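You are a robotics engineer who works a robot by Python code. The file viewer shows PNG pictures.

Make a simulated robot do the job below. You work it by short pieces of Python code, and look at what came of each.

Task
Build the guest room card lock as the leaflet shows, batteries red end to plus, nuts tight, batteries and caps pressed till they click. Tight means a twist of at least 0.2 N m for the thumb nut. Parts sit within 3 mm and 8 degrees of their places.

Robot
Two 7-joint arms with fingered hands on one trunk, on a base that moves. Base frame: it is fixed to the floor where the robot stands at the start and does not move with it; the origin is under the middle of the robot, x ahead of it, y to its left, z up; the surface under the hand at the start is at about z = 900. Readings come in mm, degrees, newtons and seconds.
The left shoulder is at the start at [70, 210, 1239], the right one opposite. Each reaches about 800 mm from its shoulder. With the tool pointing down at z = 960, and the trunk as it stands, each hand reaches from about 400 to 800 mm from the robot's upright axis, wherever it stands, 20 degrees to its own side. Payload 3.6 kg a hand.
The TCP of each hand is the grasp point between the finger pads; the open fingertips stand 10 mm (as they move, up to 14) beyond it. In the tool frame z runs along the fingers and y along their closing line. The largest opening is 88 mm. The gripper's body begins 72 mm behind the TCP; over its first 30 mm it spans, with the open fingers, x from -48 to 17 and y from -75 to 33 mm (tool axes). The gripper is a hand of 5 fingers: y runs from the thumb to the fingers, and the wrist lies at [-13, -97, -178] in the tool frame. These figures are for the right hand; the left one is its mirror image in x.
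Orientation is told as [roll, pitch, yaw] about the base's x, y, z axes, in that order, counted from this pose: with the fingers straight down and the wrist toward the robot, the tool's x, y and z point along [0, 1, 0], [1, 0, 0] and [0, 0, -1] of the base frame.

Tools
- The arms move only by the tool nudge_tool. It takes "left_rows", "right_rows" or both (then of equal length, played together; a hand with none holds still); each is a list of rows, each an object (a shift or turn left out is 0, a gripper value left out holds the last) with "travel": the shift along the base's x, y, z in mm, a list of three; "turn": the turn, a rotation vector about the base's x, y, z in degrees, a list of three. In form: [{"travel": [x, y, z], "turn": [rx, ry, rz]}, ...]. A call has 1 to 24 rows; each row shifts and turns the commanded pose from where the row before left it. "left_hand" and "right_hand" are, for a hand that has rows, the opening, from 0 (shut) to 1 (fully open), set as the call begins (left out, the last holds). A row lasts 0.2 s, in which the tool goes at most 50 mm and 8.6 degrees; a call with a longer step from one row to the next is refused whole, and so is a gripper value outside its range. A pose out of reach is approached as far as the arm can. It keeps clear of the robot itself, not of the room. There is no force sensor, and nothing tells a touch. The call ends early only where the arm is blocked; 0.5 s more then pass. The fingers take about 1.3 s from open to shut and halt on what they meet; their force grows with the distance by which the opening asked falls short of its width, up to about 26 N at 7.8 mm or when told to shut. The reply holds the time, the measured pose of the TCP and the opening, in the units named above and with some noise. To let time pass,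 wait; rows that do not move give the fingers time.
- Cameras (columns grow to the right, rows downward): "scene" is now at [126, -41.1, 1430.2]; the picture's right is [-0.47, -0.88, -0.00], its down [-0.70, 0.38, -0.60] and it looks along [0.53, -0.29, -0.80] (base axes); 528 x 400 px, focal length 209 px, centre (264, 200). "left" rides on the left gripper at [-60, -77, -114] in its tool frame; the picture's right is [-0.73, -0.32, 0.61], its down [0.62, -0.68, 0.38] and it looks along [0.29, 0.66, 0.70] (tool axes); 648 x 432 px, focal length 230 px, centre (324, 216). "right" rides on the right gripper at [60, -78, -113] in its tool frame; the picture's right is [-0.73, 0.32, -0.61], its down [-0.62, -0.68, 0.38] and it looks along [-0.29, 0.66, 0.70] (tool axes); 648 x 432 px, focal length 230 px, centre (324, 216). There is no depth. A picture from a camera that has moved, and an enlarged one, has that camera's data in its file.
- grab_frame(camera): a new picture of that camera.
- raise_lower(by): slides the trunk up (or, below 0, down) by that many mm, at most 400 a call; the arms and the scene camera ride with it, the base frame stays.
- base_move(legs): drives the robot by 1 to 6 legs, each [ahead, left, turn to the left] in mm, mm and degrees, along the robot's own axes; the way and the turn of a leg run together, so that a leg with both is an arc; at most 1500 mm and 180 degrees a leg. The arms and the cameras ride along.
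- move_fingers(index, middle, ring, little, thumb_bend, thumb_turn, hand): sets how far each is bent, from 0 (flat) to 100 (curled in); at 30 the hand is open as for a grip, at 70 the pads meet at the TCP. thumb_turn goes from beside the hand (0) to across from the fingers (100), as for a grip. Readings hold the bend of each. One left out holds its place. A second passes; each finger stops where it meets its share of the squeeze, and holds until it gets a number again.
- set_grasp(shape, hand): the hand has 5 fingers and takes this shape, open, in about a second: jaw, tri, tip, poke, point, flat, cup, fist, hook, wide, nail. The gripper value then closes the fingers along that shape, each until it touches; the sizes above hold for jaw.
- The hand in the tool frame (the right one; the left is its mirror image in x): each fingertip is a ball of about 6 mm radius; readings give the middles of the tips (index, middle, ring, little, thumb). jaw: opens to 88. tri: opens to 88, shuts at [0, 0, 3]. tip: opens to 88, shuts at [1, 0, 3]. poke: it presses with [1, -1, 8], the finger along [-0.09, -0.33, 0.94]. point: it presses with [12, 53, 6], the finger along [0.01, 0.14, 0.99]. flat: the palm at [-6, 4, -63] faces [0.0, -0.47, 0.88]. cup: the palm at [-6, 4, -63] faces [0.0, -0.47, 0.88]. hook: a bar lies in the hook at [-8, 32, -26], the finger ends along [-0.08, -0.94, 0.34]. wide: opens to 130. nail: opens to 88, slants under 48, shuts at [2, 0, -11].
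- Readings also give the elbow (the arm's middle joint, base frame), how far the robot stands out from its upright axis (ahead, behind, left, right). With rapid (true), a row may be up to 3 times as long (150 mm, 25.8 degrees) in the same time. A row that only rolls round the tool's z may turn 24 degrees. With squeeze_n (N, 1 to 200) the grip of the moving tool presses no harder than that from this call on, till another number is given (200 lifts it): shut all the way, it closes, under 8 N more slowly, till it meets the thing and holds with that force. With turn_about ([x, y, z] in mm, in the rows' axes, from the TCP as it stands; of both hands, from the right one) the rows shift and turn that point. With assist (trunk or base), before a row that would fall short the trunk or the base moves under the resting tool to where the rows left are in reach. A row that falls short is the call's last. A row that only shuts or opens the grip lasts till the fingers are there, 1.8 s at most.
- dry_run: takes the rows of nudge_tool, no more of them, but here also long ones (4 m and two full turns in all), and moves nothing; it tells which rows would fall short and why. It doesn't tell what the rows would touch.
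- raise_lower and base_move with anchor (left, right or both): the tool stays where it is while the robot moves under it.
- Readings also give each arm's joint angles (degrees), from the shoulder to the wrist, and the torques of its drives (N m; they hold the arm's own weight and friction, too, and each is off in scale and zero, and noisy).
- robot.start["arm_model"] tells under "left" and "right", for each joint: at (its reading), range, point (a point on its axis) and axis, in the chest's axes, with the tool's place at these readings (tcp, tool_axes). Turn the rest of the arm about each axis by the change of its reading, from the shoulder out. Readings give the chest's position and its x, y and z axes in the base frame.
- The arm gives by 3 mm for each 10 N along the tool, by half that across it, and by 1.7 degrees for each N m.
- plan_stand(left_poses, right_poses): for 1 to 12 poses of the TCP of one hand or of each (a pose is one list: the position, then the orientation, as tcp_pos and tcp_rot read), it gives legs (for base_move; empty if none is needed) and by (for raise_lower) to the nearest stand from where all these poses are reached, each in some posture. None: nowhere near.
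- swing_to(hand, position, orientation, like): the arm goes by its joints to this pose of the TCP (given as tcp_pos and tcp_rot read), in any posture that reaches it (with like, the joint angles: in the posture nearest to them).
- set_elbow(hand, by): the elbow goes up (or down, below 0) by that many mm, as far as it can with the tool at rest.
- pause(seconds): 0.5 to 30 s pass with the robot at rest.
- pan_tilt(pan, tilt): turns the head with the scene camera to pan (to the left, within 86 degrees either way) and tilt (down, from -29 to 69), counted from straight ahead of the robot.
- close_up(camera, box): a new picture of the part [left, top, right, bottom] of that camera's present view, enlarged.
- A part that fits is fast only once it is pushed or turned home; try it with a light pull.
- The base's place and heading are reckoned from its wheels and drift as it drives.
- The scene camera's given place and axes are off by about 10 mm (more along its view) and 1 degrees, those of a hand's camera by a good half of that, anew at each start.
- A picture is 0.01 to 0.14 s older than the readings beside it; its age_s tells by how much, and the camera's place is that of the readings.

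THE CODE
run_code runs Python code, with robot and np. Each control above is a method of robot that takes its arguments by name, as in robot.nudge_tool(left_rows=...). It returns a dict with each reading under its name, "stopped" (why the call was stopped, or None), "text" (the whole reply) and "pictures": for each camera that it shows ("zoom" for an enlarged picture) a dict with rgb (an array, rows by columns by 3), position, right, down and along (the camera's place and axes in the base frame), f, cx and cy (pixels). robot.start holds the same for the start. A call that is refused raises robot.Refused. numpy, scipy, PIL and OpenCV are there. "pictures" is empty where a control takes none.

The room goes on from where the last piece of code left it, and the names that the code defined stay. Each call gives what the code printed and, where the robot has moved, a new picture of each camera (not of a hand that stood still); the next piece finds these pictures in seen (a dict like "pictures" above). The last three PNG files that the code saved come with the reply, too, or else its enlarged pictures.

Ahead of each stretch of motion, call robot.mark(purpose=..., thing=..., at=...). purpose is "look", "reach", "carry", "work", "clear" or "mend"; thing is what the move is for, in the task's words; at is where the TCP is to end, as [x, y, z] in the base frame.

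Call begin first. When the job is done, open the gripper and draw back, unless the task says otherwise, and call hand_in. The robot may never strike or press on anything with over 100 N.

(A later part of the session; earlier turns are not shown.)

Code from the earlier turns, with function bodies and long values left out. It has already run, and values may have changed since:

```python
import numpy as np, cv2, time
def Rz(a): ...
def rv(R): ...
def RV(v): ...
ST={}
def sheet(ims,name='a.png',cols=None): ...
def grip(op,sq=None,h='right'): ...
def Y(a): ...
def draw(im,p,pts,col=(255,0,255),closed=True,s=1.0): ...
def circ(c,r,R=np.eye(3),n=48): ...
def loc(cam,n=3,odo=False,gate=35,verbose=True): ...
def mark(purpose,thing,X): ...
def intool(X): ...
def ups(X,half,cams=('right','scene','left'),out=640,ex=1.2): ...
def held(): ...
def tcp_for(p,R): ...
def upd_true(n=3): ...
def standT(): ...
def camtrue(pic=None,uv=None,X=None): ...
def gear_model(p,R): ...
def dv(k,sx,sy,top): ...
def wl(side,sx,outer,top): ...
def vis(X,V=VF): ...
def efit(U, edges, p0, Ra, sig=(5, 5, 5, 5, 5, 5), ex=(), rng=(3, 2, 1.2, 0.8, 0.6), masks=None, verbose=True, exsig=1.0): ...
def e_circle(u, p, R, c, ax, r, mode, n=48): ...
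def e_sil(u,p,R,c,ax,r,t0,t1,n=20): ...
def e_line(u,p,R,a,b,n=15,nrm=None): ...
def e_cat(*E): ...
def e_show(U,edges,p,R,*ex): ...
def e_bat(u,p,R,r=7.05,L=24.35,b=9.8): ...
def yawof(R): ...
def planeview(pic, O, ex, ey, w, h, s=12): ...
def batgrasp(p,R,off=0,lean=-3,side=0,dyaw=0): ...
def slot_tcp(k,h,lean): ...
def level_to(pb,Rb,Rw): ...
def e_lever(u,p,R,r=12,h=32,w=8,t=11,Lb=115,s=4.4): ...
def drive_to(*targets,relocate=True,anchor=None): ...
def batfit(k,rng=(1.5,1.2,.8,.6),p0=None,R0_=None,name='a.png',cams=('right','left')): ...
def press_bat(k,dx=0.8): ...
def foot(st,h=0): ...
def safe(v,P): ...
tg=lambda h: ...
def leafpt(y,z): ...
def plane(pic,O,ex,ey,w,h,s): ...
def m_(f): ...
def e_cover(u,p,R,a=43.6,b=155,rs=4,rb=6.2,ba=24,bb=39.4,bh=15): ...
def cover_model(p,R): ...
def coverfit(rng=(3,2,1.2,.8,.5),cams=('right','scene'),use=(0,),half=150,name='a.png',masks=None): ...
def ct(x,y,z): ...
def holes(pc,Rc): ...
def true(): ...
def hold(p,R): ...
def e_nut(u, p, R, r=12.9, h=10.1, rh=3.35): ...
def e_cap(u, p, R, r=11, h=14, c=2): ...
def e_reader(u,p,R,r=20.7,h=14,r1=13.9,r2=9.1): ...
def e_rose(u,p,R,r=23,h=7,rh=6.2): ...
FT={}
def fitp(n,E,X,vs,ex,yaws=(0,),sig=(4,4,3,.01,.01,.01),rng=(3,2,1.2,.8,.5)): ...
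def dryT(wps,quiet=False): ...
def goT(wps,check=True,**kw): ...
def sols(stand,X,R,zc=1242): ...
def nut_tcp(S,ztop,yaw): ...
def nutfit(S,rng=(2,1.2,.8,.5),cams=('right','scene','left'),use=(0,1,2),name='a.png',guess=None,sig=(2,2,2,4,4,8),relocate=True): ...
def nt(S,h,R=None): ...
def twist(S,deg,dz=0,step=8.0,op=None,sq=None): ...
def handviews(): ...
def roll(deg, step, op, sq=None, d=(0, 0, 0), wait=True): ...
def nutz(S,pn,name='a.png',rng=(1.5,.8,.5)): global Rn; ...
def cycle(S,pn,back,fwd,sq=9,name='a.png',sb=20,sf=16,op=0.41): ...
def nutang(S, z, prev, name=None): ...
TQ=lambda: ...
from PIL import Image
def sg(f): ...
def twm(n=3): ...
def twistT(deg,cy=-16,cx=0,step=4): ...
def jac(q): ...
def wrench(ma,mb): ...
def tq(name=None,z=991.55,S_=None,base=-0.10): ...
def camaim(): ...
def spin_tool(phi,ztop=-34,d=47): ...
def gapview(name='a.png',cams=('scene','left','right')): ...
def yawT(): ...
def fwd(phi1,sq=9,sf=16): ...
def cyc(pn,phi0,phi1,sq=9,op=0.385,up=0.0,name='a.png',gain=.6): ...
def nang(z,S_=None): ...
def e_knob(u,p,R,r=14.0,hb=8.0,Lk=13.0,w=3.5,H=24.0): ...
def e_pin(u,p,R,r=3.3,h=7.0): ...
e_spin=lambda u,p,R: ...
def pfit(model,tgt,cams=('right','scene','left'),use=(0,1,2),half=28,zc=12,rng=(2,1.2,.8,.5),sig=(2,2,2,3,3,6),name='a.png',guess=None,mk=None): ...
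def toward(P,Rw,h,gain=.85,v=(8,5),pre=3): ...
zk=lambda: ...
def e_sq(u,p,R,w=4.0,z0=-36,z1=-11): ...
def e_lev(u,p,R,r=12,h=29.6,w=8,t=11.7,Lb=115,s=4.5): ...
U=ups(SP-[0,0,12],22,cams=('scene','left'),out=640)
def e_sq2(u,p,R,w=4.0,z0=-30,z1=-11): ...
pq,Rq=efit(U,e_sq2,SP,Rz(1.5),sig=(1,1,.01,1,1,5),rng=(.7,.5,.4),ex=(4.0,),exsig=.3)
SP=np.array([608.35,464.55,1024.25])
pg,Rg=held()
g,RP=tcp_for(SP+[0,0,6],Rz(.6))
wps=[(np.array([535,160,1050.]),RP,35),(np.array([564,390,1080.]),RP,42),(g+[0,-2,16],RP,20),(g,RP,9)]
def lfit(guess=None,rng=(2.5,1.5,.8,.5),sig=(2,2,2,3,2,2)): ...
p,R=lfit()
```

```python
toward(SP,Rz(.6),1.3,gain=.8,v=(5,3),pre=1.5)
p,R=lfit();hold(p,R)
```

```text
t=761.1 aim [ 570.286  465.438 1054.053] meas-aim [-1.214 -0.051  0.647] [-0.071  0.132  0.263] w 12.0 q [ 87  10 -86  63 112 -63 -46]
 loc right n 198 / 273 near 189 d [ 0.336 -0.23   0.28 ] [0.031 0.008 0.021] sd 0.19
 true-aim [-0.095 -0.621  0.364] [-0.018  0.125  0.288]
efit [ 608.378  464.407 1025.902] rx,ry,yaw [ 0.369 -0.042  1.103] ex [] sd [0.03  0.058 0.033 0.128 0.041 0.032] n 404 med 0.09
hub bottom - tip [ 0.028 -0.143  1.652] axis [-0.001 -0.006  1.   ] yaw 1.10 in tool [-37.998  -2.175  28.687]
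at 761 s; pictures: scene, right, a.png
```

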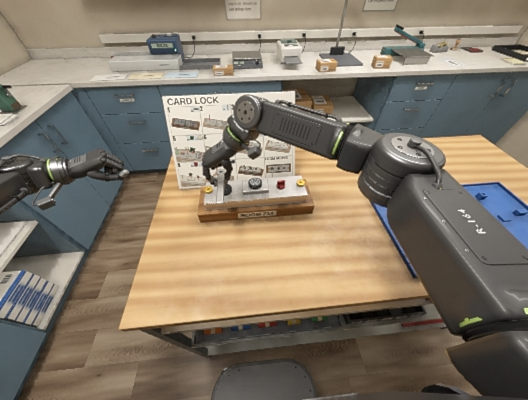

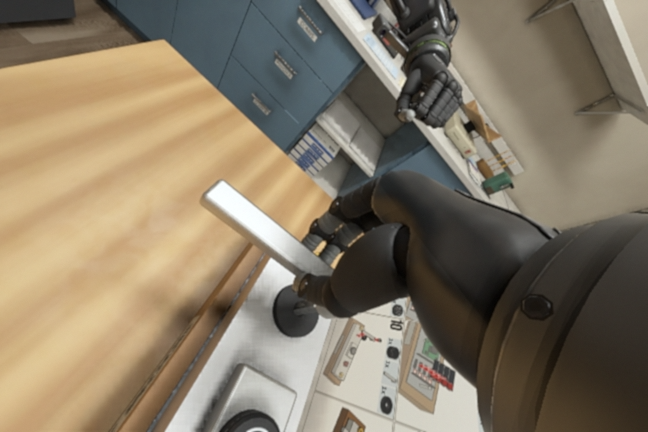

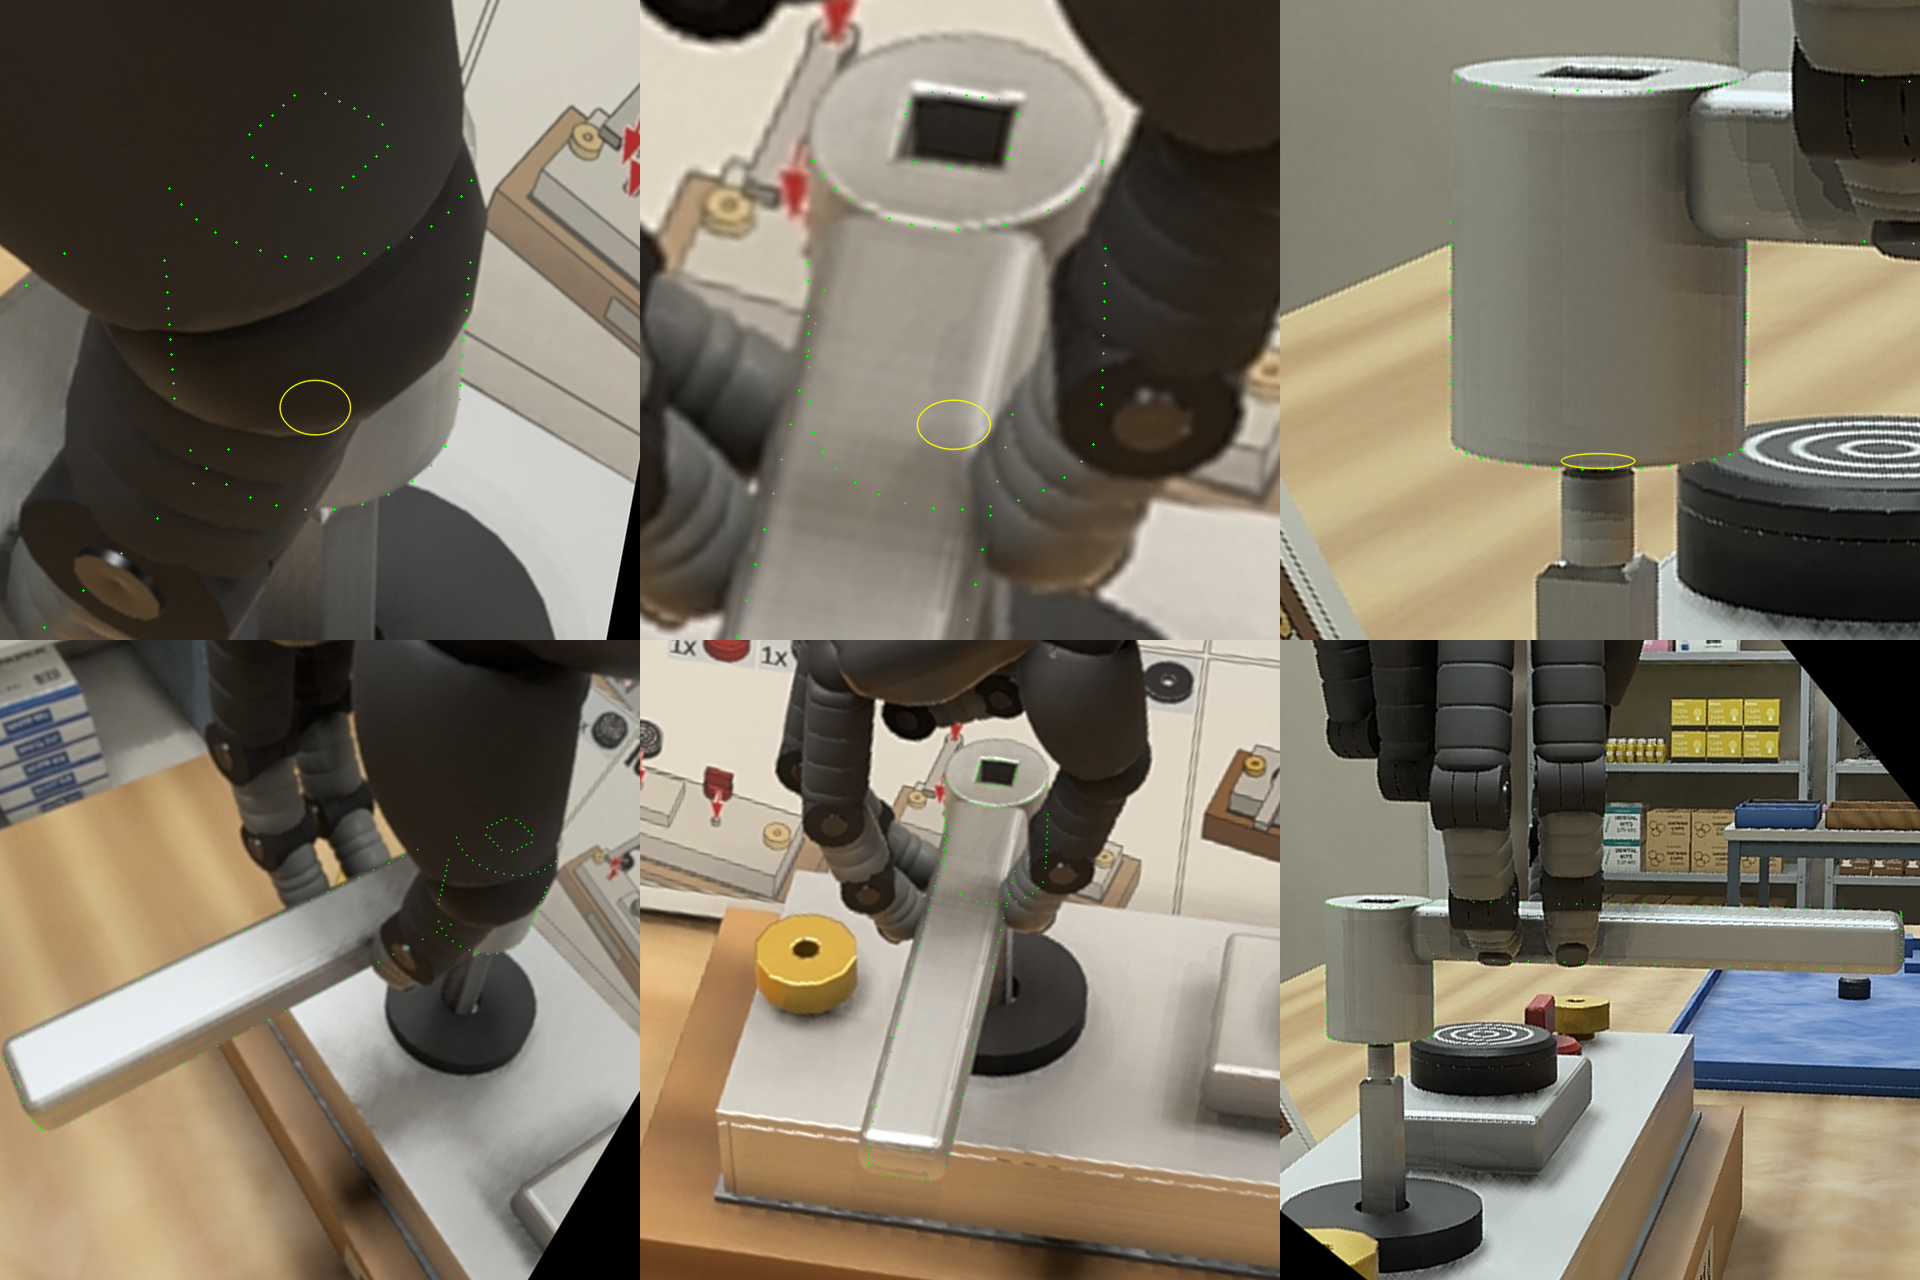

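```python
pt,Rt=true();TQ0=np.array(ST['right_joint torques'])
goT([(pt+[0,.1,-8.4],Rt,3.5)])
p,R=lfit();hold(p,R);print(np.array(ST['right_joint torques'])-TQ0)
```

```text
t=762.2 aim [ 570.191  464.917 1046.017] meas-aim [ 0.052  0.448 -0.417] [ 0.047  0.01  -0.025] w 12.0 q [ 87  10 -88  63 113 -61 -47]
 loc right n 182 / 256 near 172 d [-0.083 -0.931  0.275] [-0.067  0.042  0.019] sd 0.18
 true-aim [-0.074  0.034  0.95 ] [0.039 0.006 0.01 ]
efit [ 608.184  464.527 1018.513] rx,ry,yaw [ 0.228 -0.218  1.054] ex [] sd [0.029 0.058 0.033 0.129 0.042 0.033] n 414 med 0.10
hub bottom - tip [-0.166 -0.023 -5.737] axis [-0.004 -0.004  1.   ] yaw 1.05 in tool [-37.88   -2.21   28.621]
[-0.13 -1.4  -0.01 -0.38  0.05 -0.12  0.01]
at 762 s; pictures: scene, right, a.png
```

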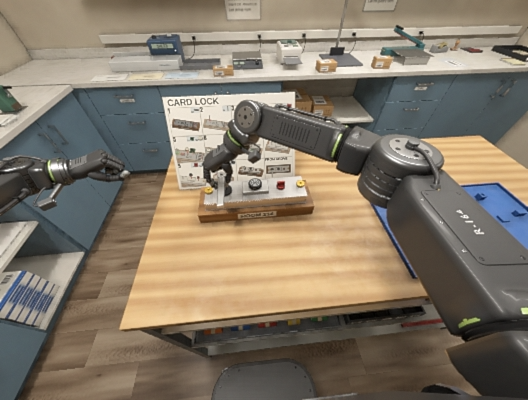

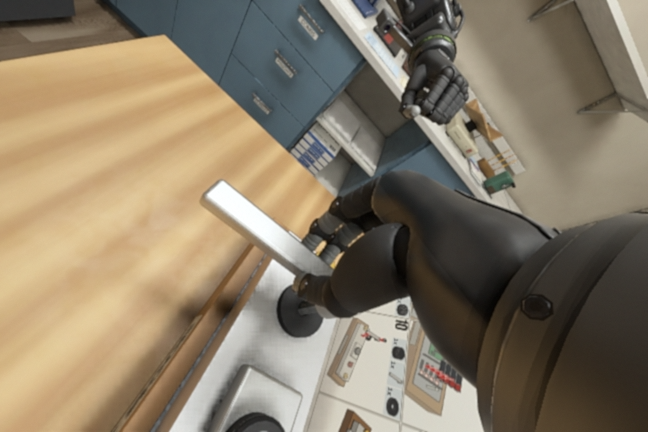

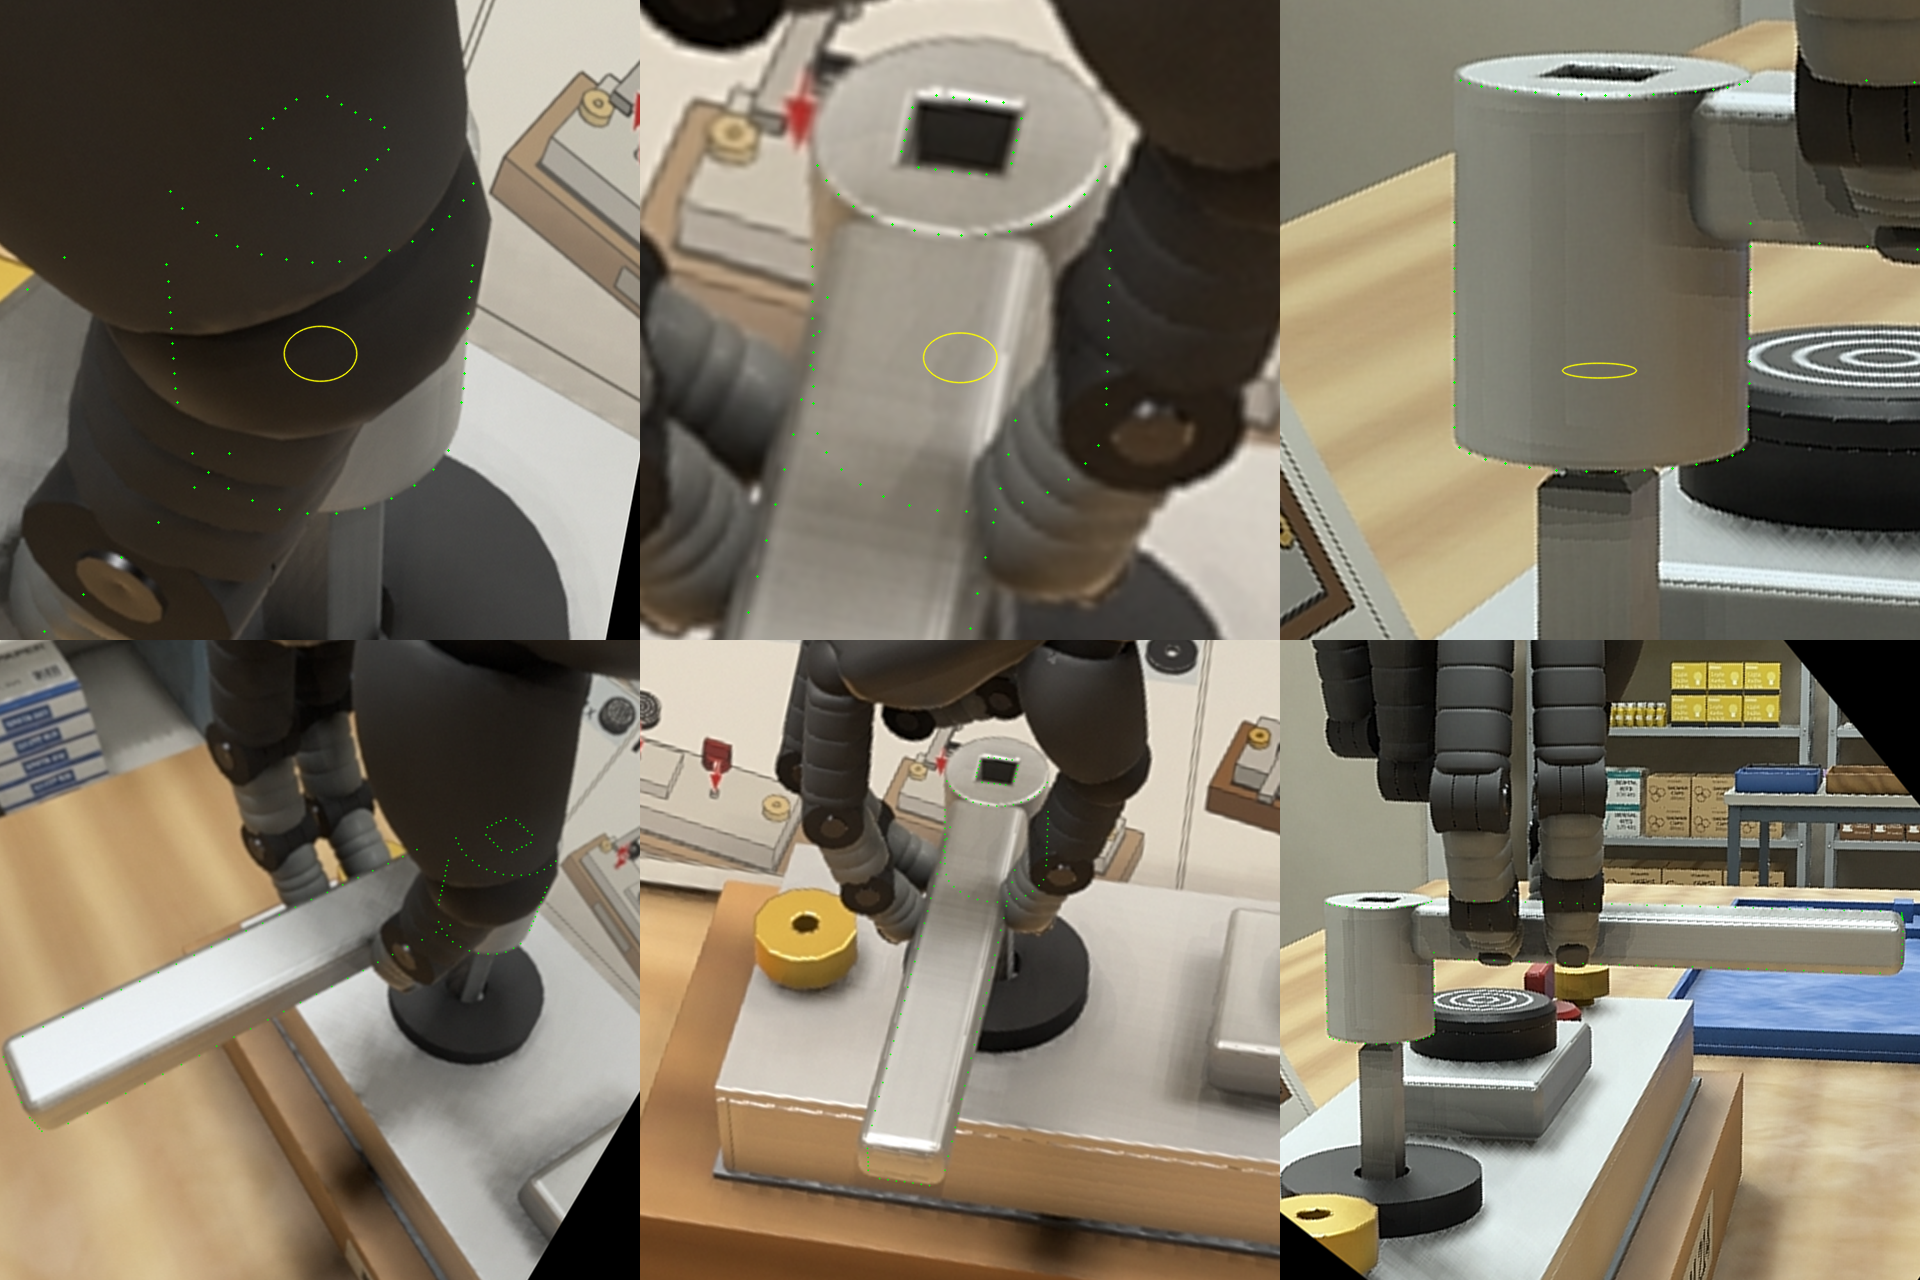

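```python
pt,Rt=true()
goT([(pt+[0.1,0,-8.0],Rt,3.5)])
p,R=lfit();hold(p,R);print(np.array(ST['right_joint torques'])-TQ0)
```

```text
t=763.2 aim [ 570.216  464.952 1038.967] meas-aim [-0.223 -0.094 -0.167] [ 0.009  0.004 -0.035] w 11.2 q [ 86  10 -88  62 112 -61 -47]
 loc right n 170 / 238 near 157 d [0.164 0.083 0.787] [ 0.036 -0.053 -0.06 ] sd 0.19
 true-aim [-0.063  0.165  0.321] [-0.034  0.036 -0.003]
efit [ 607.921  464.799 1010.022] rx,ry,yaw [-0.281  0.54   1.139] ex [] sd [0.029 0.057 0.033 0.127 0.039 0.032] n 409 med 0.10
hub bottom - tip [ -0.429   0.249 -14.228] axis [0.009 0.005 1.   ] yaw 1.14 in tool [-37.599  -2.088  29.41 ]
[-0.01 -0.11 -0.1   0.26 -0.05  0.   -0.01]
at 763 s; pictures: scene, right, a.png
```

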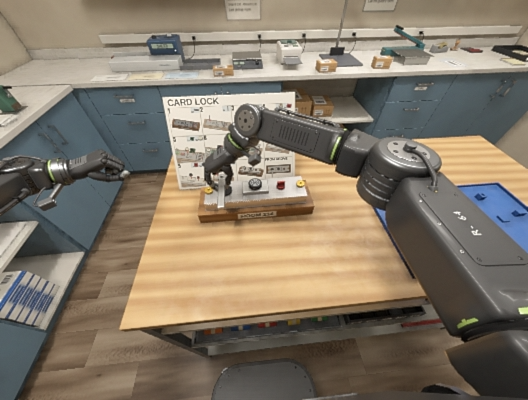

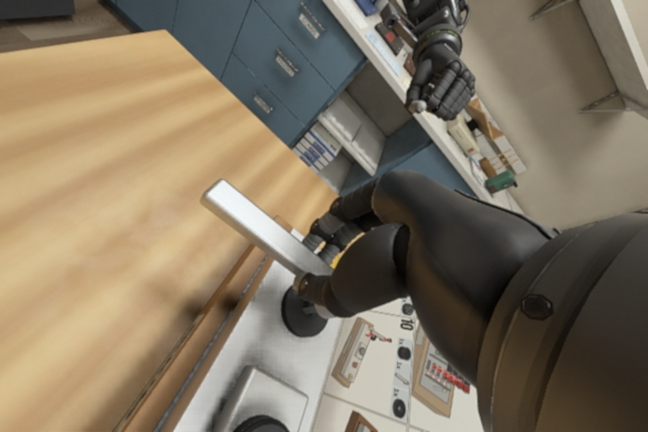

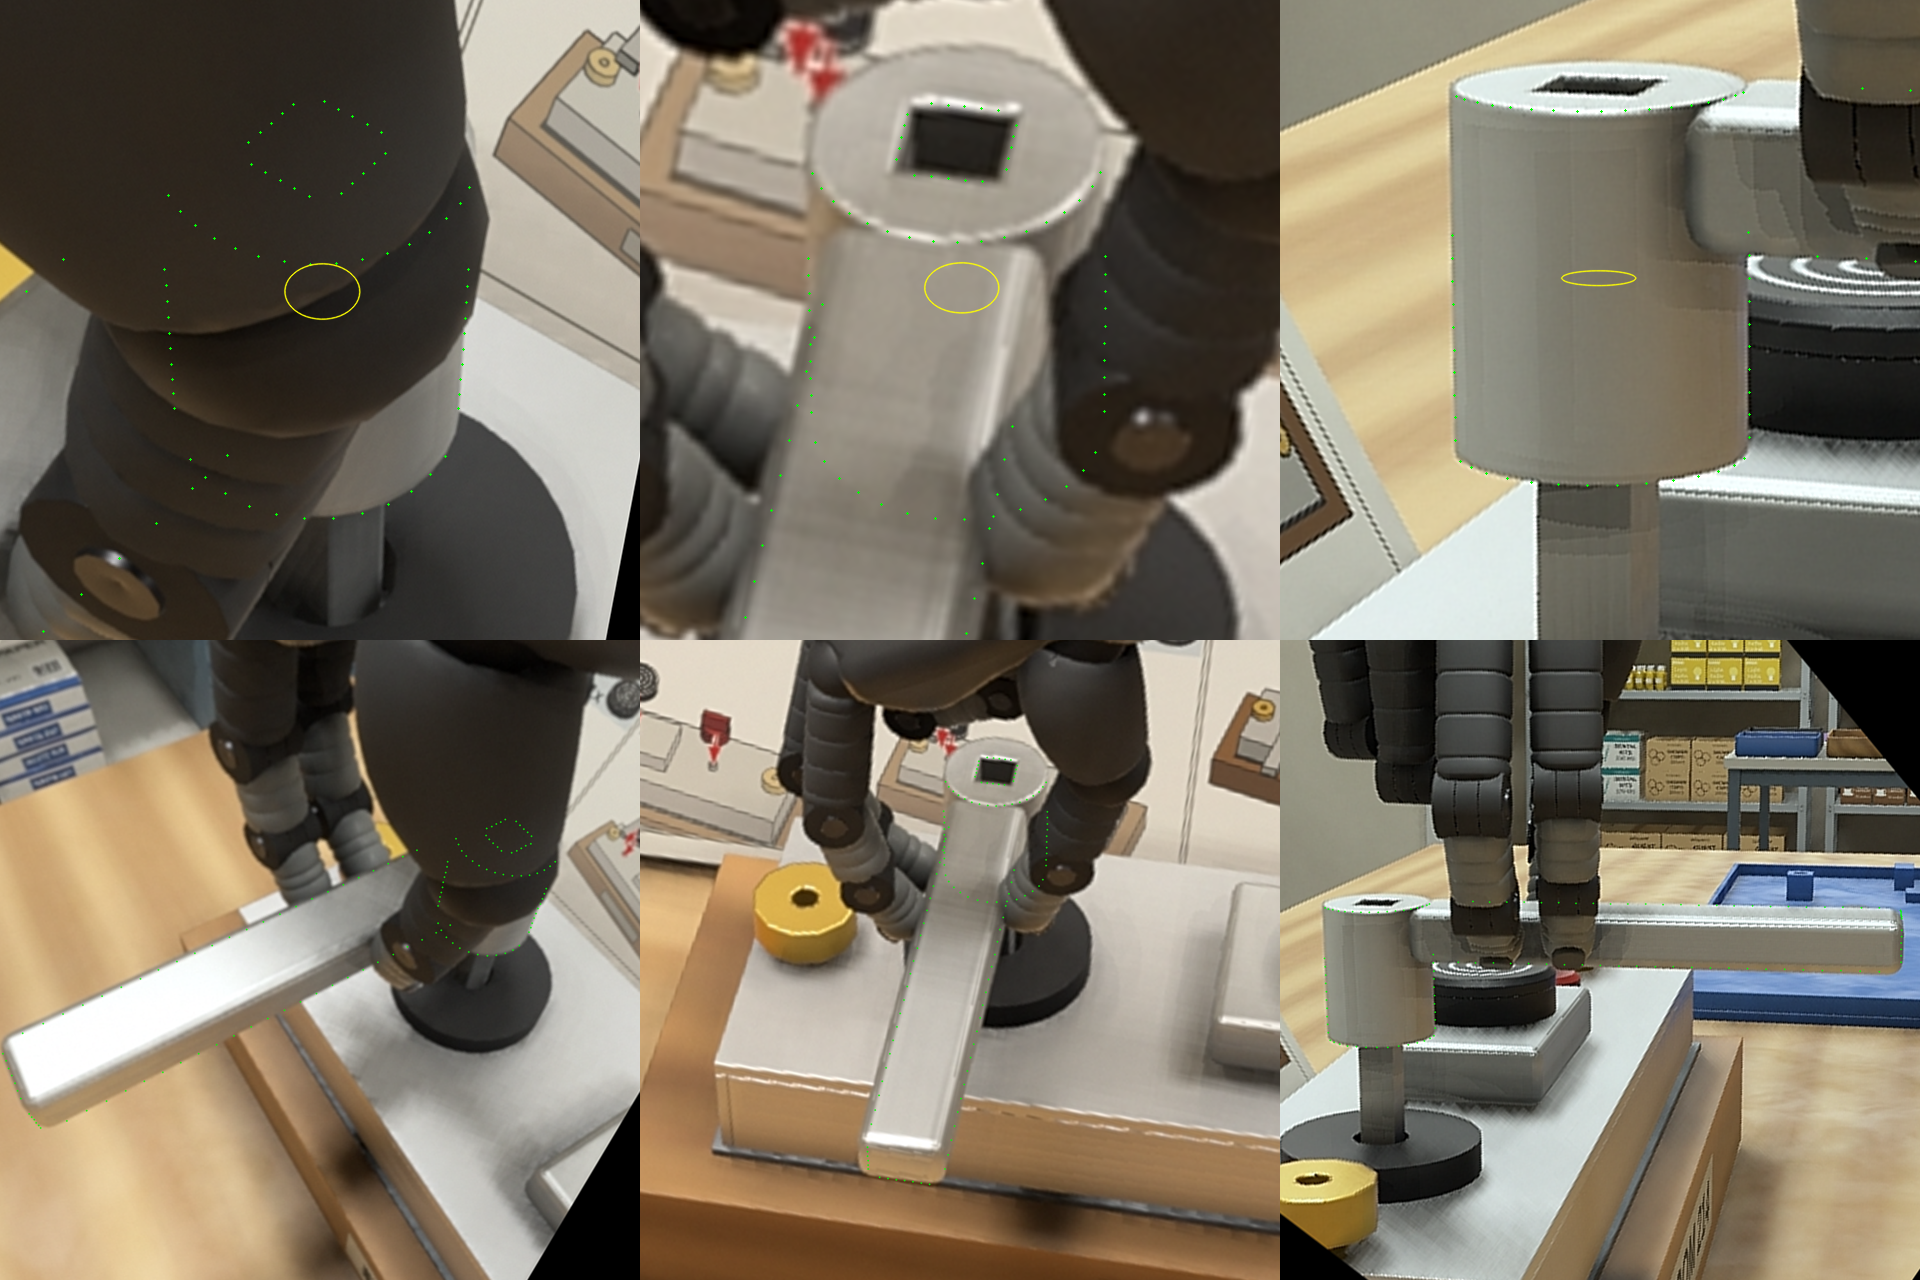

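```python
pt,Rt=true()
goT([(pt+[0.25,-.2,-22.0],Rt,4)])
p,R=lfit();hold(p,R);print(np.array(ST['right_joint torques'])-TQ0,'over rose',p[2]-985.55)
```

```text
t=764.8 aim [ 570.403  464.917 1017.288] meas-aim [ 0.596  0.708 -1.088] [ 0.04   0.068 -0.03 ] w 11.2 q [ 84  10 -88  62 111 -60 -48]
 loc right n 113 / 169 near 103 d [ 0.399 -0.464  0.534] [-0.03  -0.036 -0.117] sd 0.23
 true-aim [-0.336  0.198 -0.43 ] [ 0.004 -0.013 -0.053]
efit [608.059 464.873 987.453] rx,ry,yaw [-0.169  0.563  1.072] ex [] sd [0.031 0.056 0.034 0.124 0.039 0.031] n 402 med 0.08
hub bottom - tip [ -0.291   0.323 -36.797] axis [0.01  0.003 1.   ] yaw 1.07 in tool [-37.819  -1.989  29.561]
[-0.06 -1.29 -0.19 -0.14 -0.06  0.02  0.  ] over rose 1.9026929719055943
at 765 s; pictures: scene, right, a.png
```

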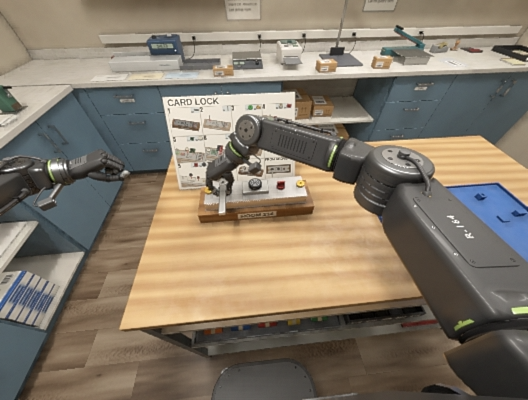

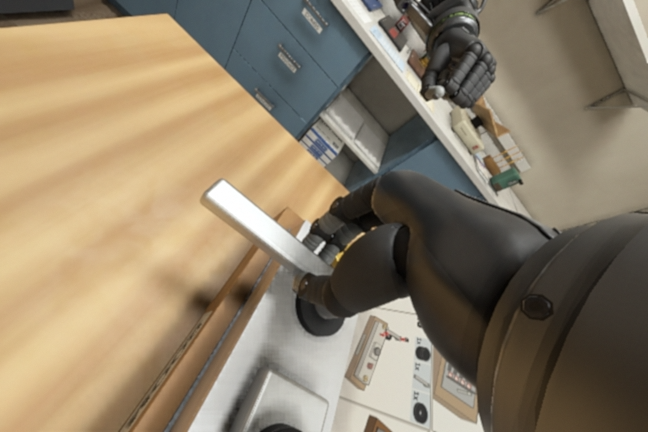

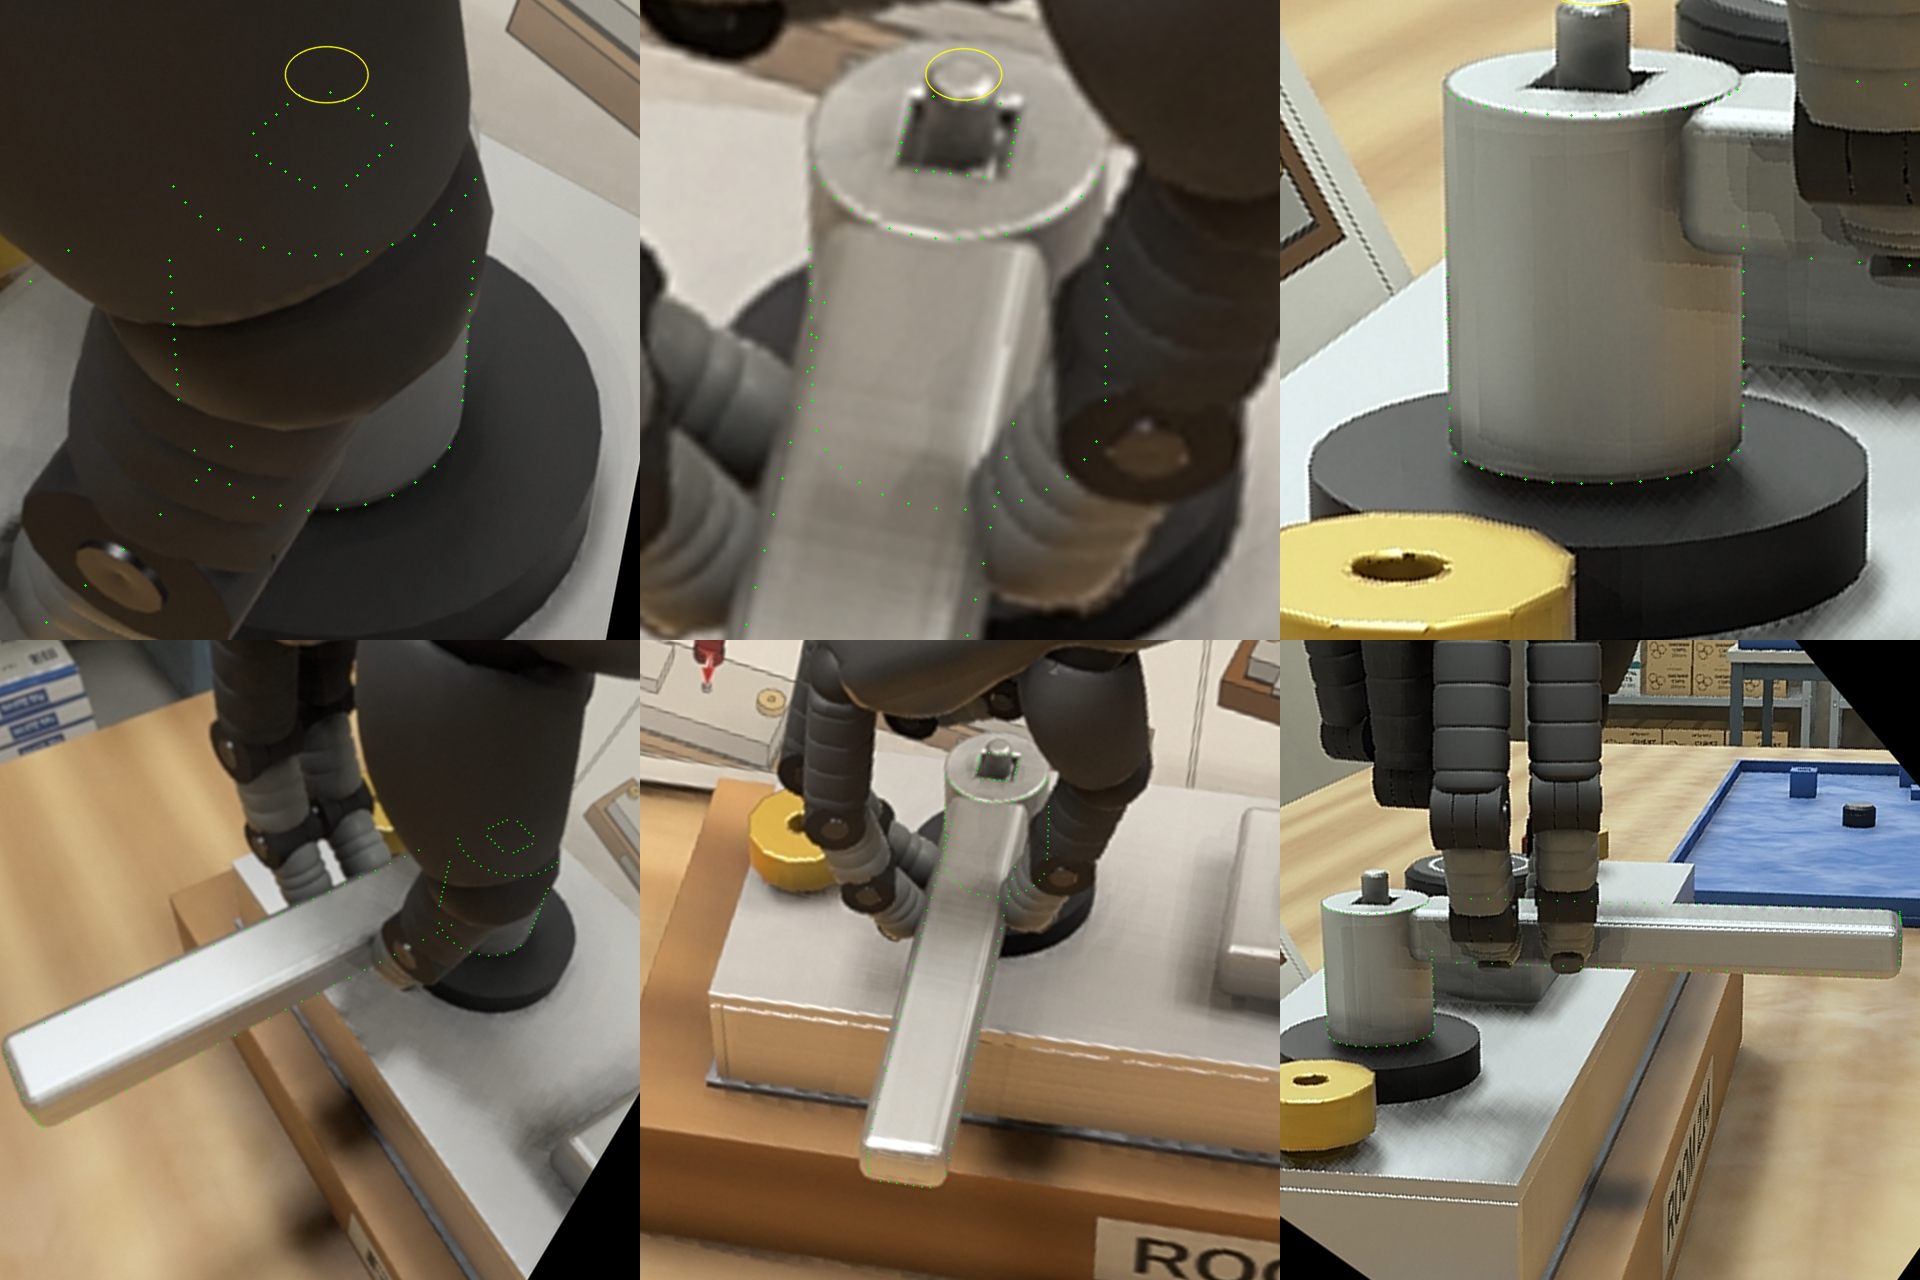

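```python
pt,Rt=true()
goT([(pt+[0.1,-.1,-2.8],Rt,3)]);print(np.array(ST['right_joint torques'])-TQ0)
mark('clear','lever',pt+[0,0,35])
grip(0.36)
p,R=lfit(guess=(np.r_[SP[:2],985.6],Rz(1)),rng=(3,1.5,.8,.5));print(np.array(ST['right_joint torques'])-TQ0,'over rose',p[2]-985.55);LEVF=(p.copy(),R.copy())
```

```text
t=765.5 aim [ 570.167  465.015 1014.058] meas-aim [-0.974  0.943 -1.758] [ 0.039 -0.019  0.021] w 11.2 q [ 83  10 -88  62 111 -59 -48]
[-1.28 -0.87 -0.52  0.37 -0.17 -0.03  0.03]
grip w 31.0 tips [[7.9, 22.2, 2.6], [-8.3, 21.8, 3.4], [-21.0, -5.8, -46.8], [-30.7, -7.4, -53.5], [0.2, -22.6, 2.8]] err [-0.785  0.328 -1.041]
 loc right n 109 / 165 near 96 d [ 1.067 -0.92   0.475] [ 0.022 -0.149  0.049] sd 0.23
 true-aim [-0.356  0.701 -1.43 ] [ 0.004 -0.029  0.009]
efit [608.332 464.927 985.953] rx,ry,yaw [-0.125 -1.737  0.669] ex [] sd [0.03  0.051 0.034 0.12  0.038 0.031] n 412 med 0.09
hub bottom - tip [ -0.018   0.377 -38.297] axis [-0.03   0.002  1.   ] yaw 0.67 in tool [-38.33   -2.515  26.843]
[ 0.14 -0.84 -0.44  0.14 -0.06 -0.12  0.01] over rose 0.4033045600060632
at 767 s; pictures: scene, right, a.png
```

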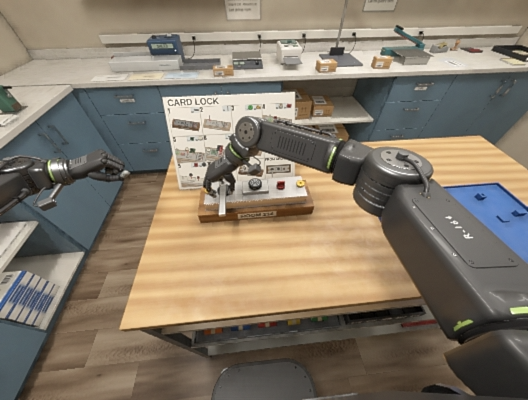

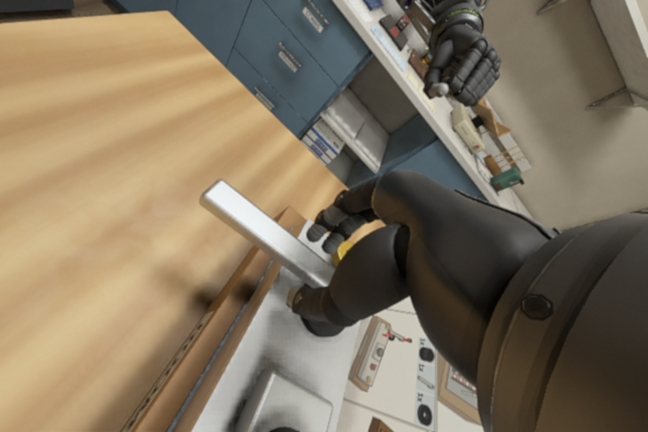

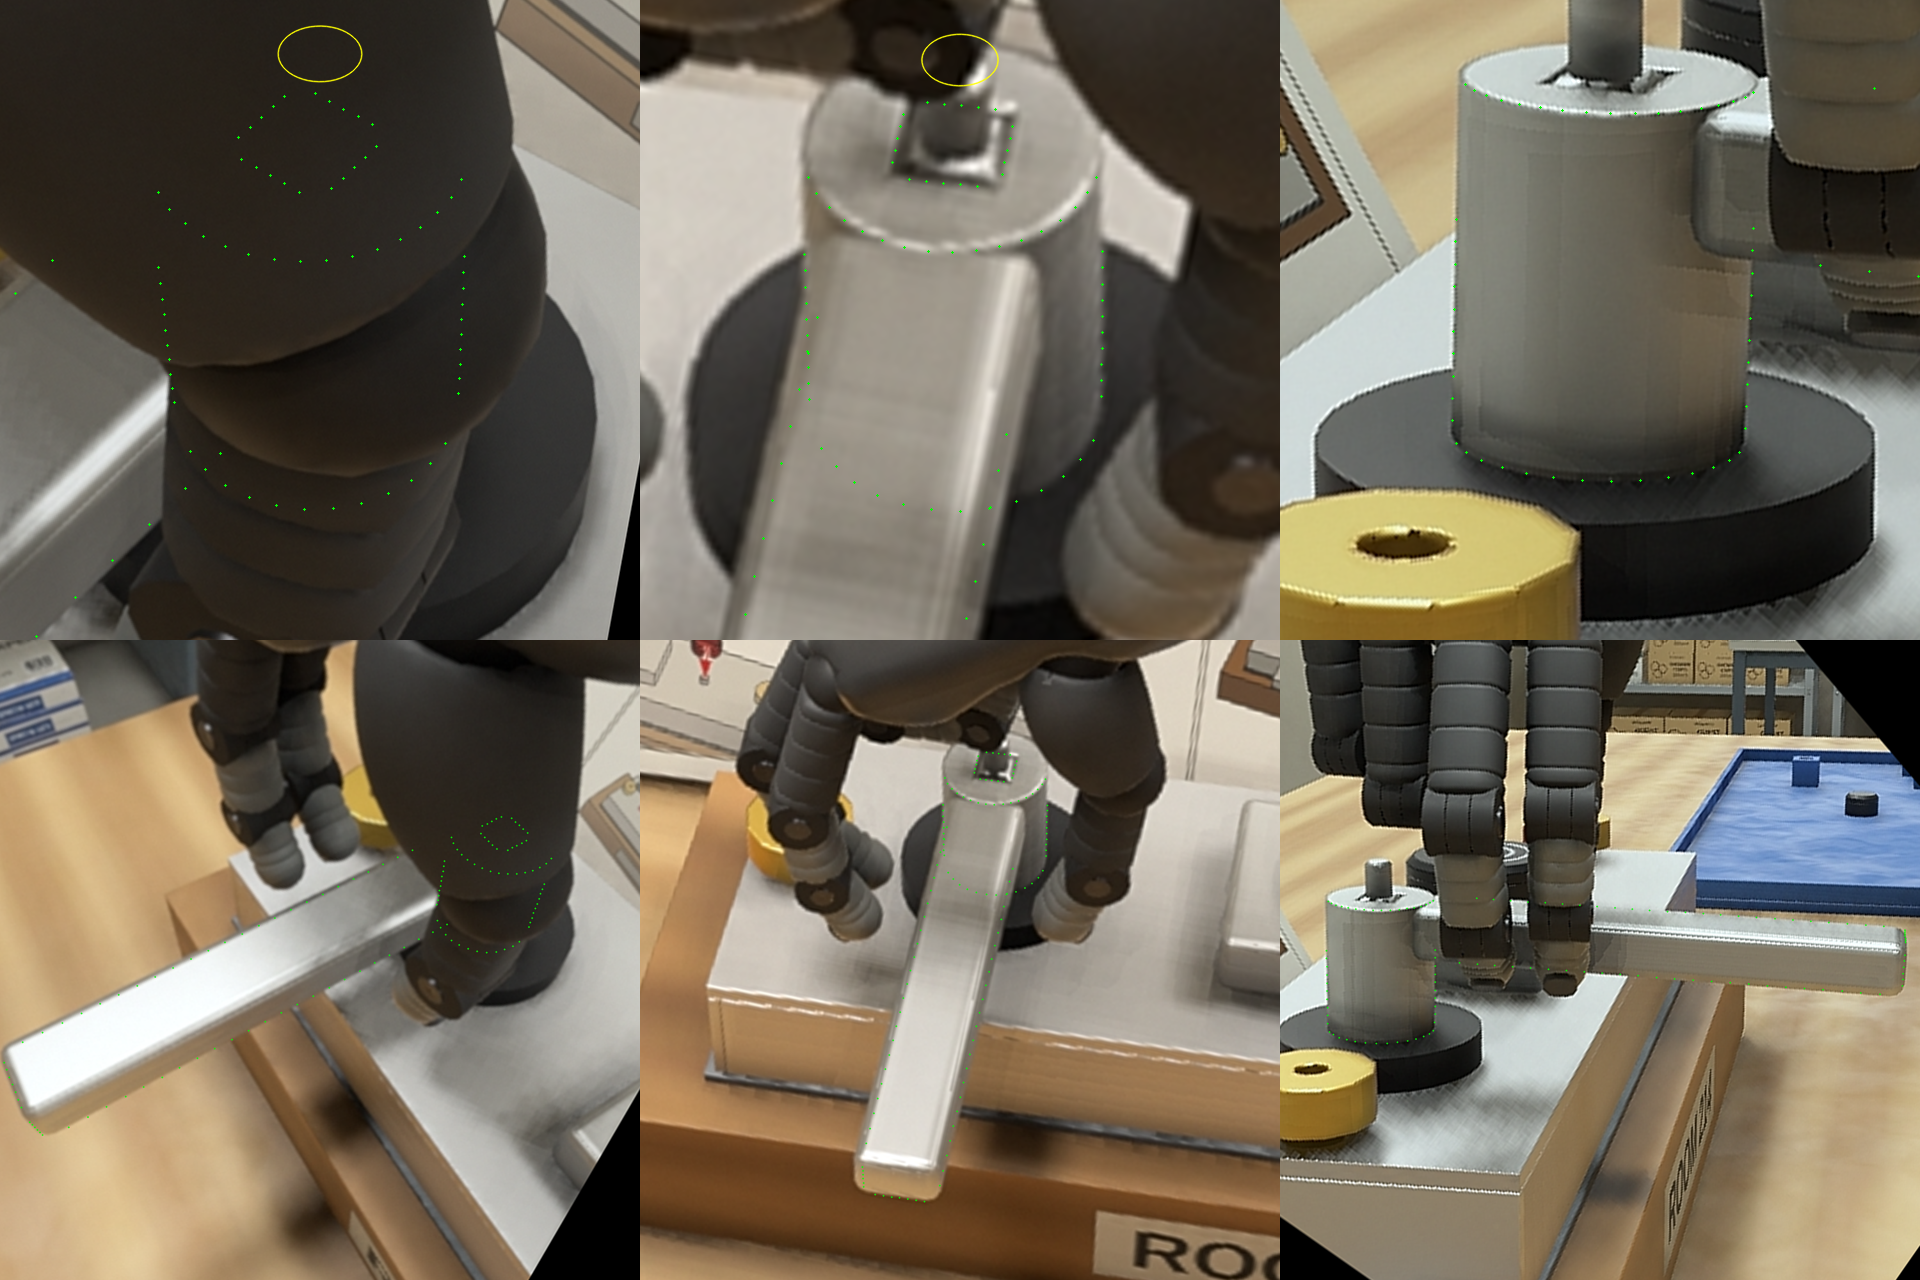

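```python
CP=np.array([516.8,-283.2,906.9]);RC=Y(-25);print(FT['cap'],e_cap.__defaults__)
pt,Rt=true()
mark('reach','small cap',CP+[0,0,12])
wps=[(pt+[0,0,36],Rt,22),(pt+[-6,-70,48],Y(84),40),(np.array([548,130,1040.]),Y(40),48),(np.array([526,-170,995.]),Y(-10),48),(CP+[0,4,60],RC,32),(CP+[0,0,36],RC,15)]
goT(wps,op=0.385)
camtrue()
U=ups(CP+[0,0,6],26,cams=('right','scene','left'),out=640)
e_cap.__defaults__=(10.8,13.8,2.0)
p,R=efit(U[:1],e_cap,CP,np.eye(3),sig=(3,3,.05,.3,.3,.1),rng=(3,1.5,.8,.5))
sheet(e_show(U,e_cap,p,R),'a.png',3);print(p,intool(p),true()[0])
```

```text
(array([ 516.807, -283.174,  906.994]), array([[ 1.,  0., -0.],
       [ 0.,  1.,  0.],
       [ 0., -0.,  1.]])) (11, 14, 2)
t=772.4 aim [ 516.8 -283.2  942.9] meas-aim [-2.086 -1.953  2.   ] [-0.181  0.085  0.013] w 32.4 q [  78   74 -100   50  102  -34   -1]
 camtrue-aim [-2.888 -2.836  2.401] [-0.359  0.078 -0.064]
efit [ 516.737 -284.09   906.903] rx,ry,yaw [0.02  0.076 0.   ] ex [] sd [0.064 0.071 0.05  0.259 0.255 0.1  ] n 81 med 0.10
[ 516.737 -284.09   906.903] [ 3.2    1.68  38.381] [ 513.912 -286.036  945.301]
at 772 s; pictures: scene, right, a.png
```

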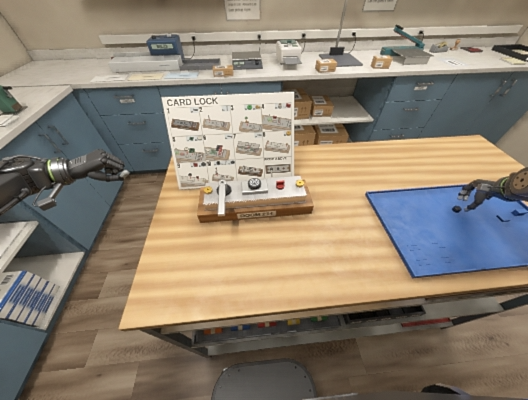

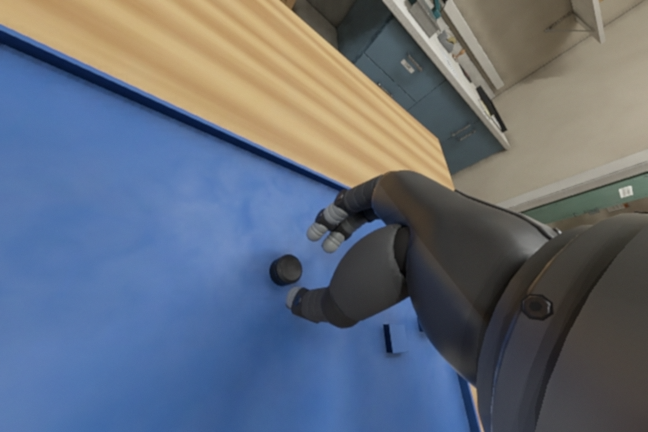

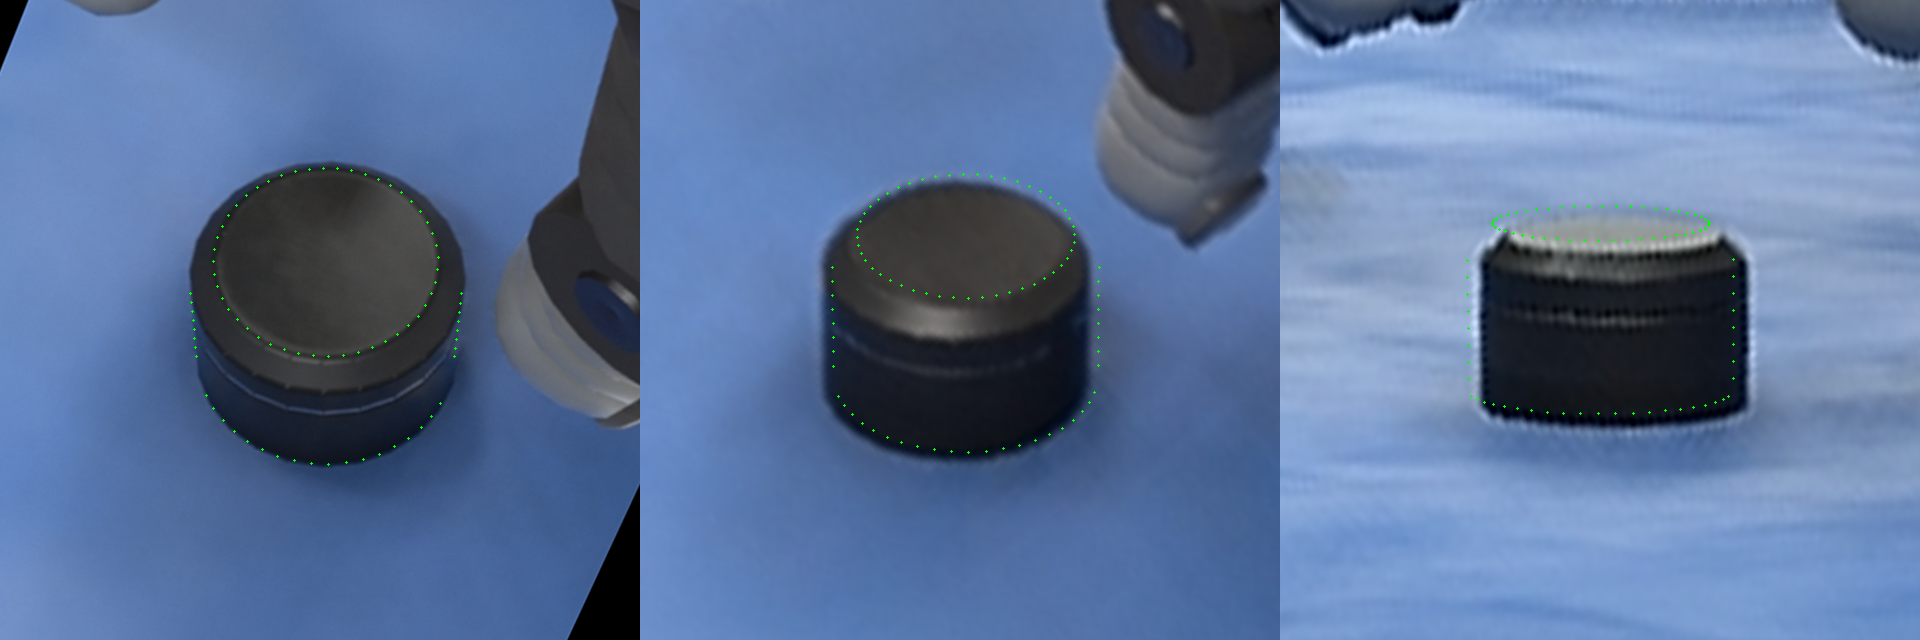

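```python
pt,Rt=true();g=p+[0,0,13.5]-RC@np.array([-0.3,0,0]);g[:2]=pt[:2]+.75*(g-pt)[:2]
goT([(g+[0,0,9],RC,18),(g,RC,7)])
camtrue();U=ups(p+[0,0,6],30,cams=('right','left'),out=640)
p,R=efit(U[:1],e_cap,p,np.eye(3),sig=(3,3,1,.2,.2,.1),rng=(3,1.5,.8,.5))
sheet(e_show(U,e_cap,p,R),'a.png',2);print(p,intool(p),true()[0],ST['right_fingertips'])
```

```text
t=774.1 aim [ 516.126 -284.373  920.403] meas-aim [ 2.521  1.624 -0.903] [ 0.181 -0.085  0.013] w 32.4 q [ 73  71 -99  47 106 -31  -4]
 camtrue-aim [ 1.331  2.954 -0.499] [0.17  0.074 0.057]
efit [ 516.183 -282.244  907.476] rx,ry,yaw [-0.031  0.046 -0.   ] ex [] sd [0.121 0.231 0.352 0.185 0.183 0.1  ] n 82 med 0.08
[ 516.183 -282.244  907.476] [-1.312 -0.776 12.428] [ 517.456 -281.418  919.905] [[8.2, 21.9, 3.9], [-7.5, 22.4, 3.6], [-20.9, -6.3, -46.4], [-31.1, -6.9, -52.1], [0.1, -24.5, 3.7]]
at 774 s; pictures: scene, right, a.png
```

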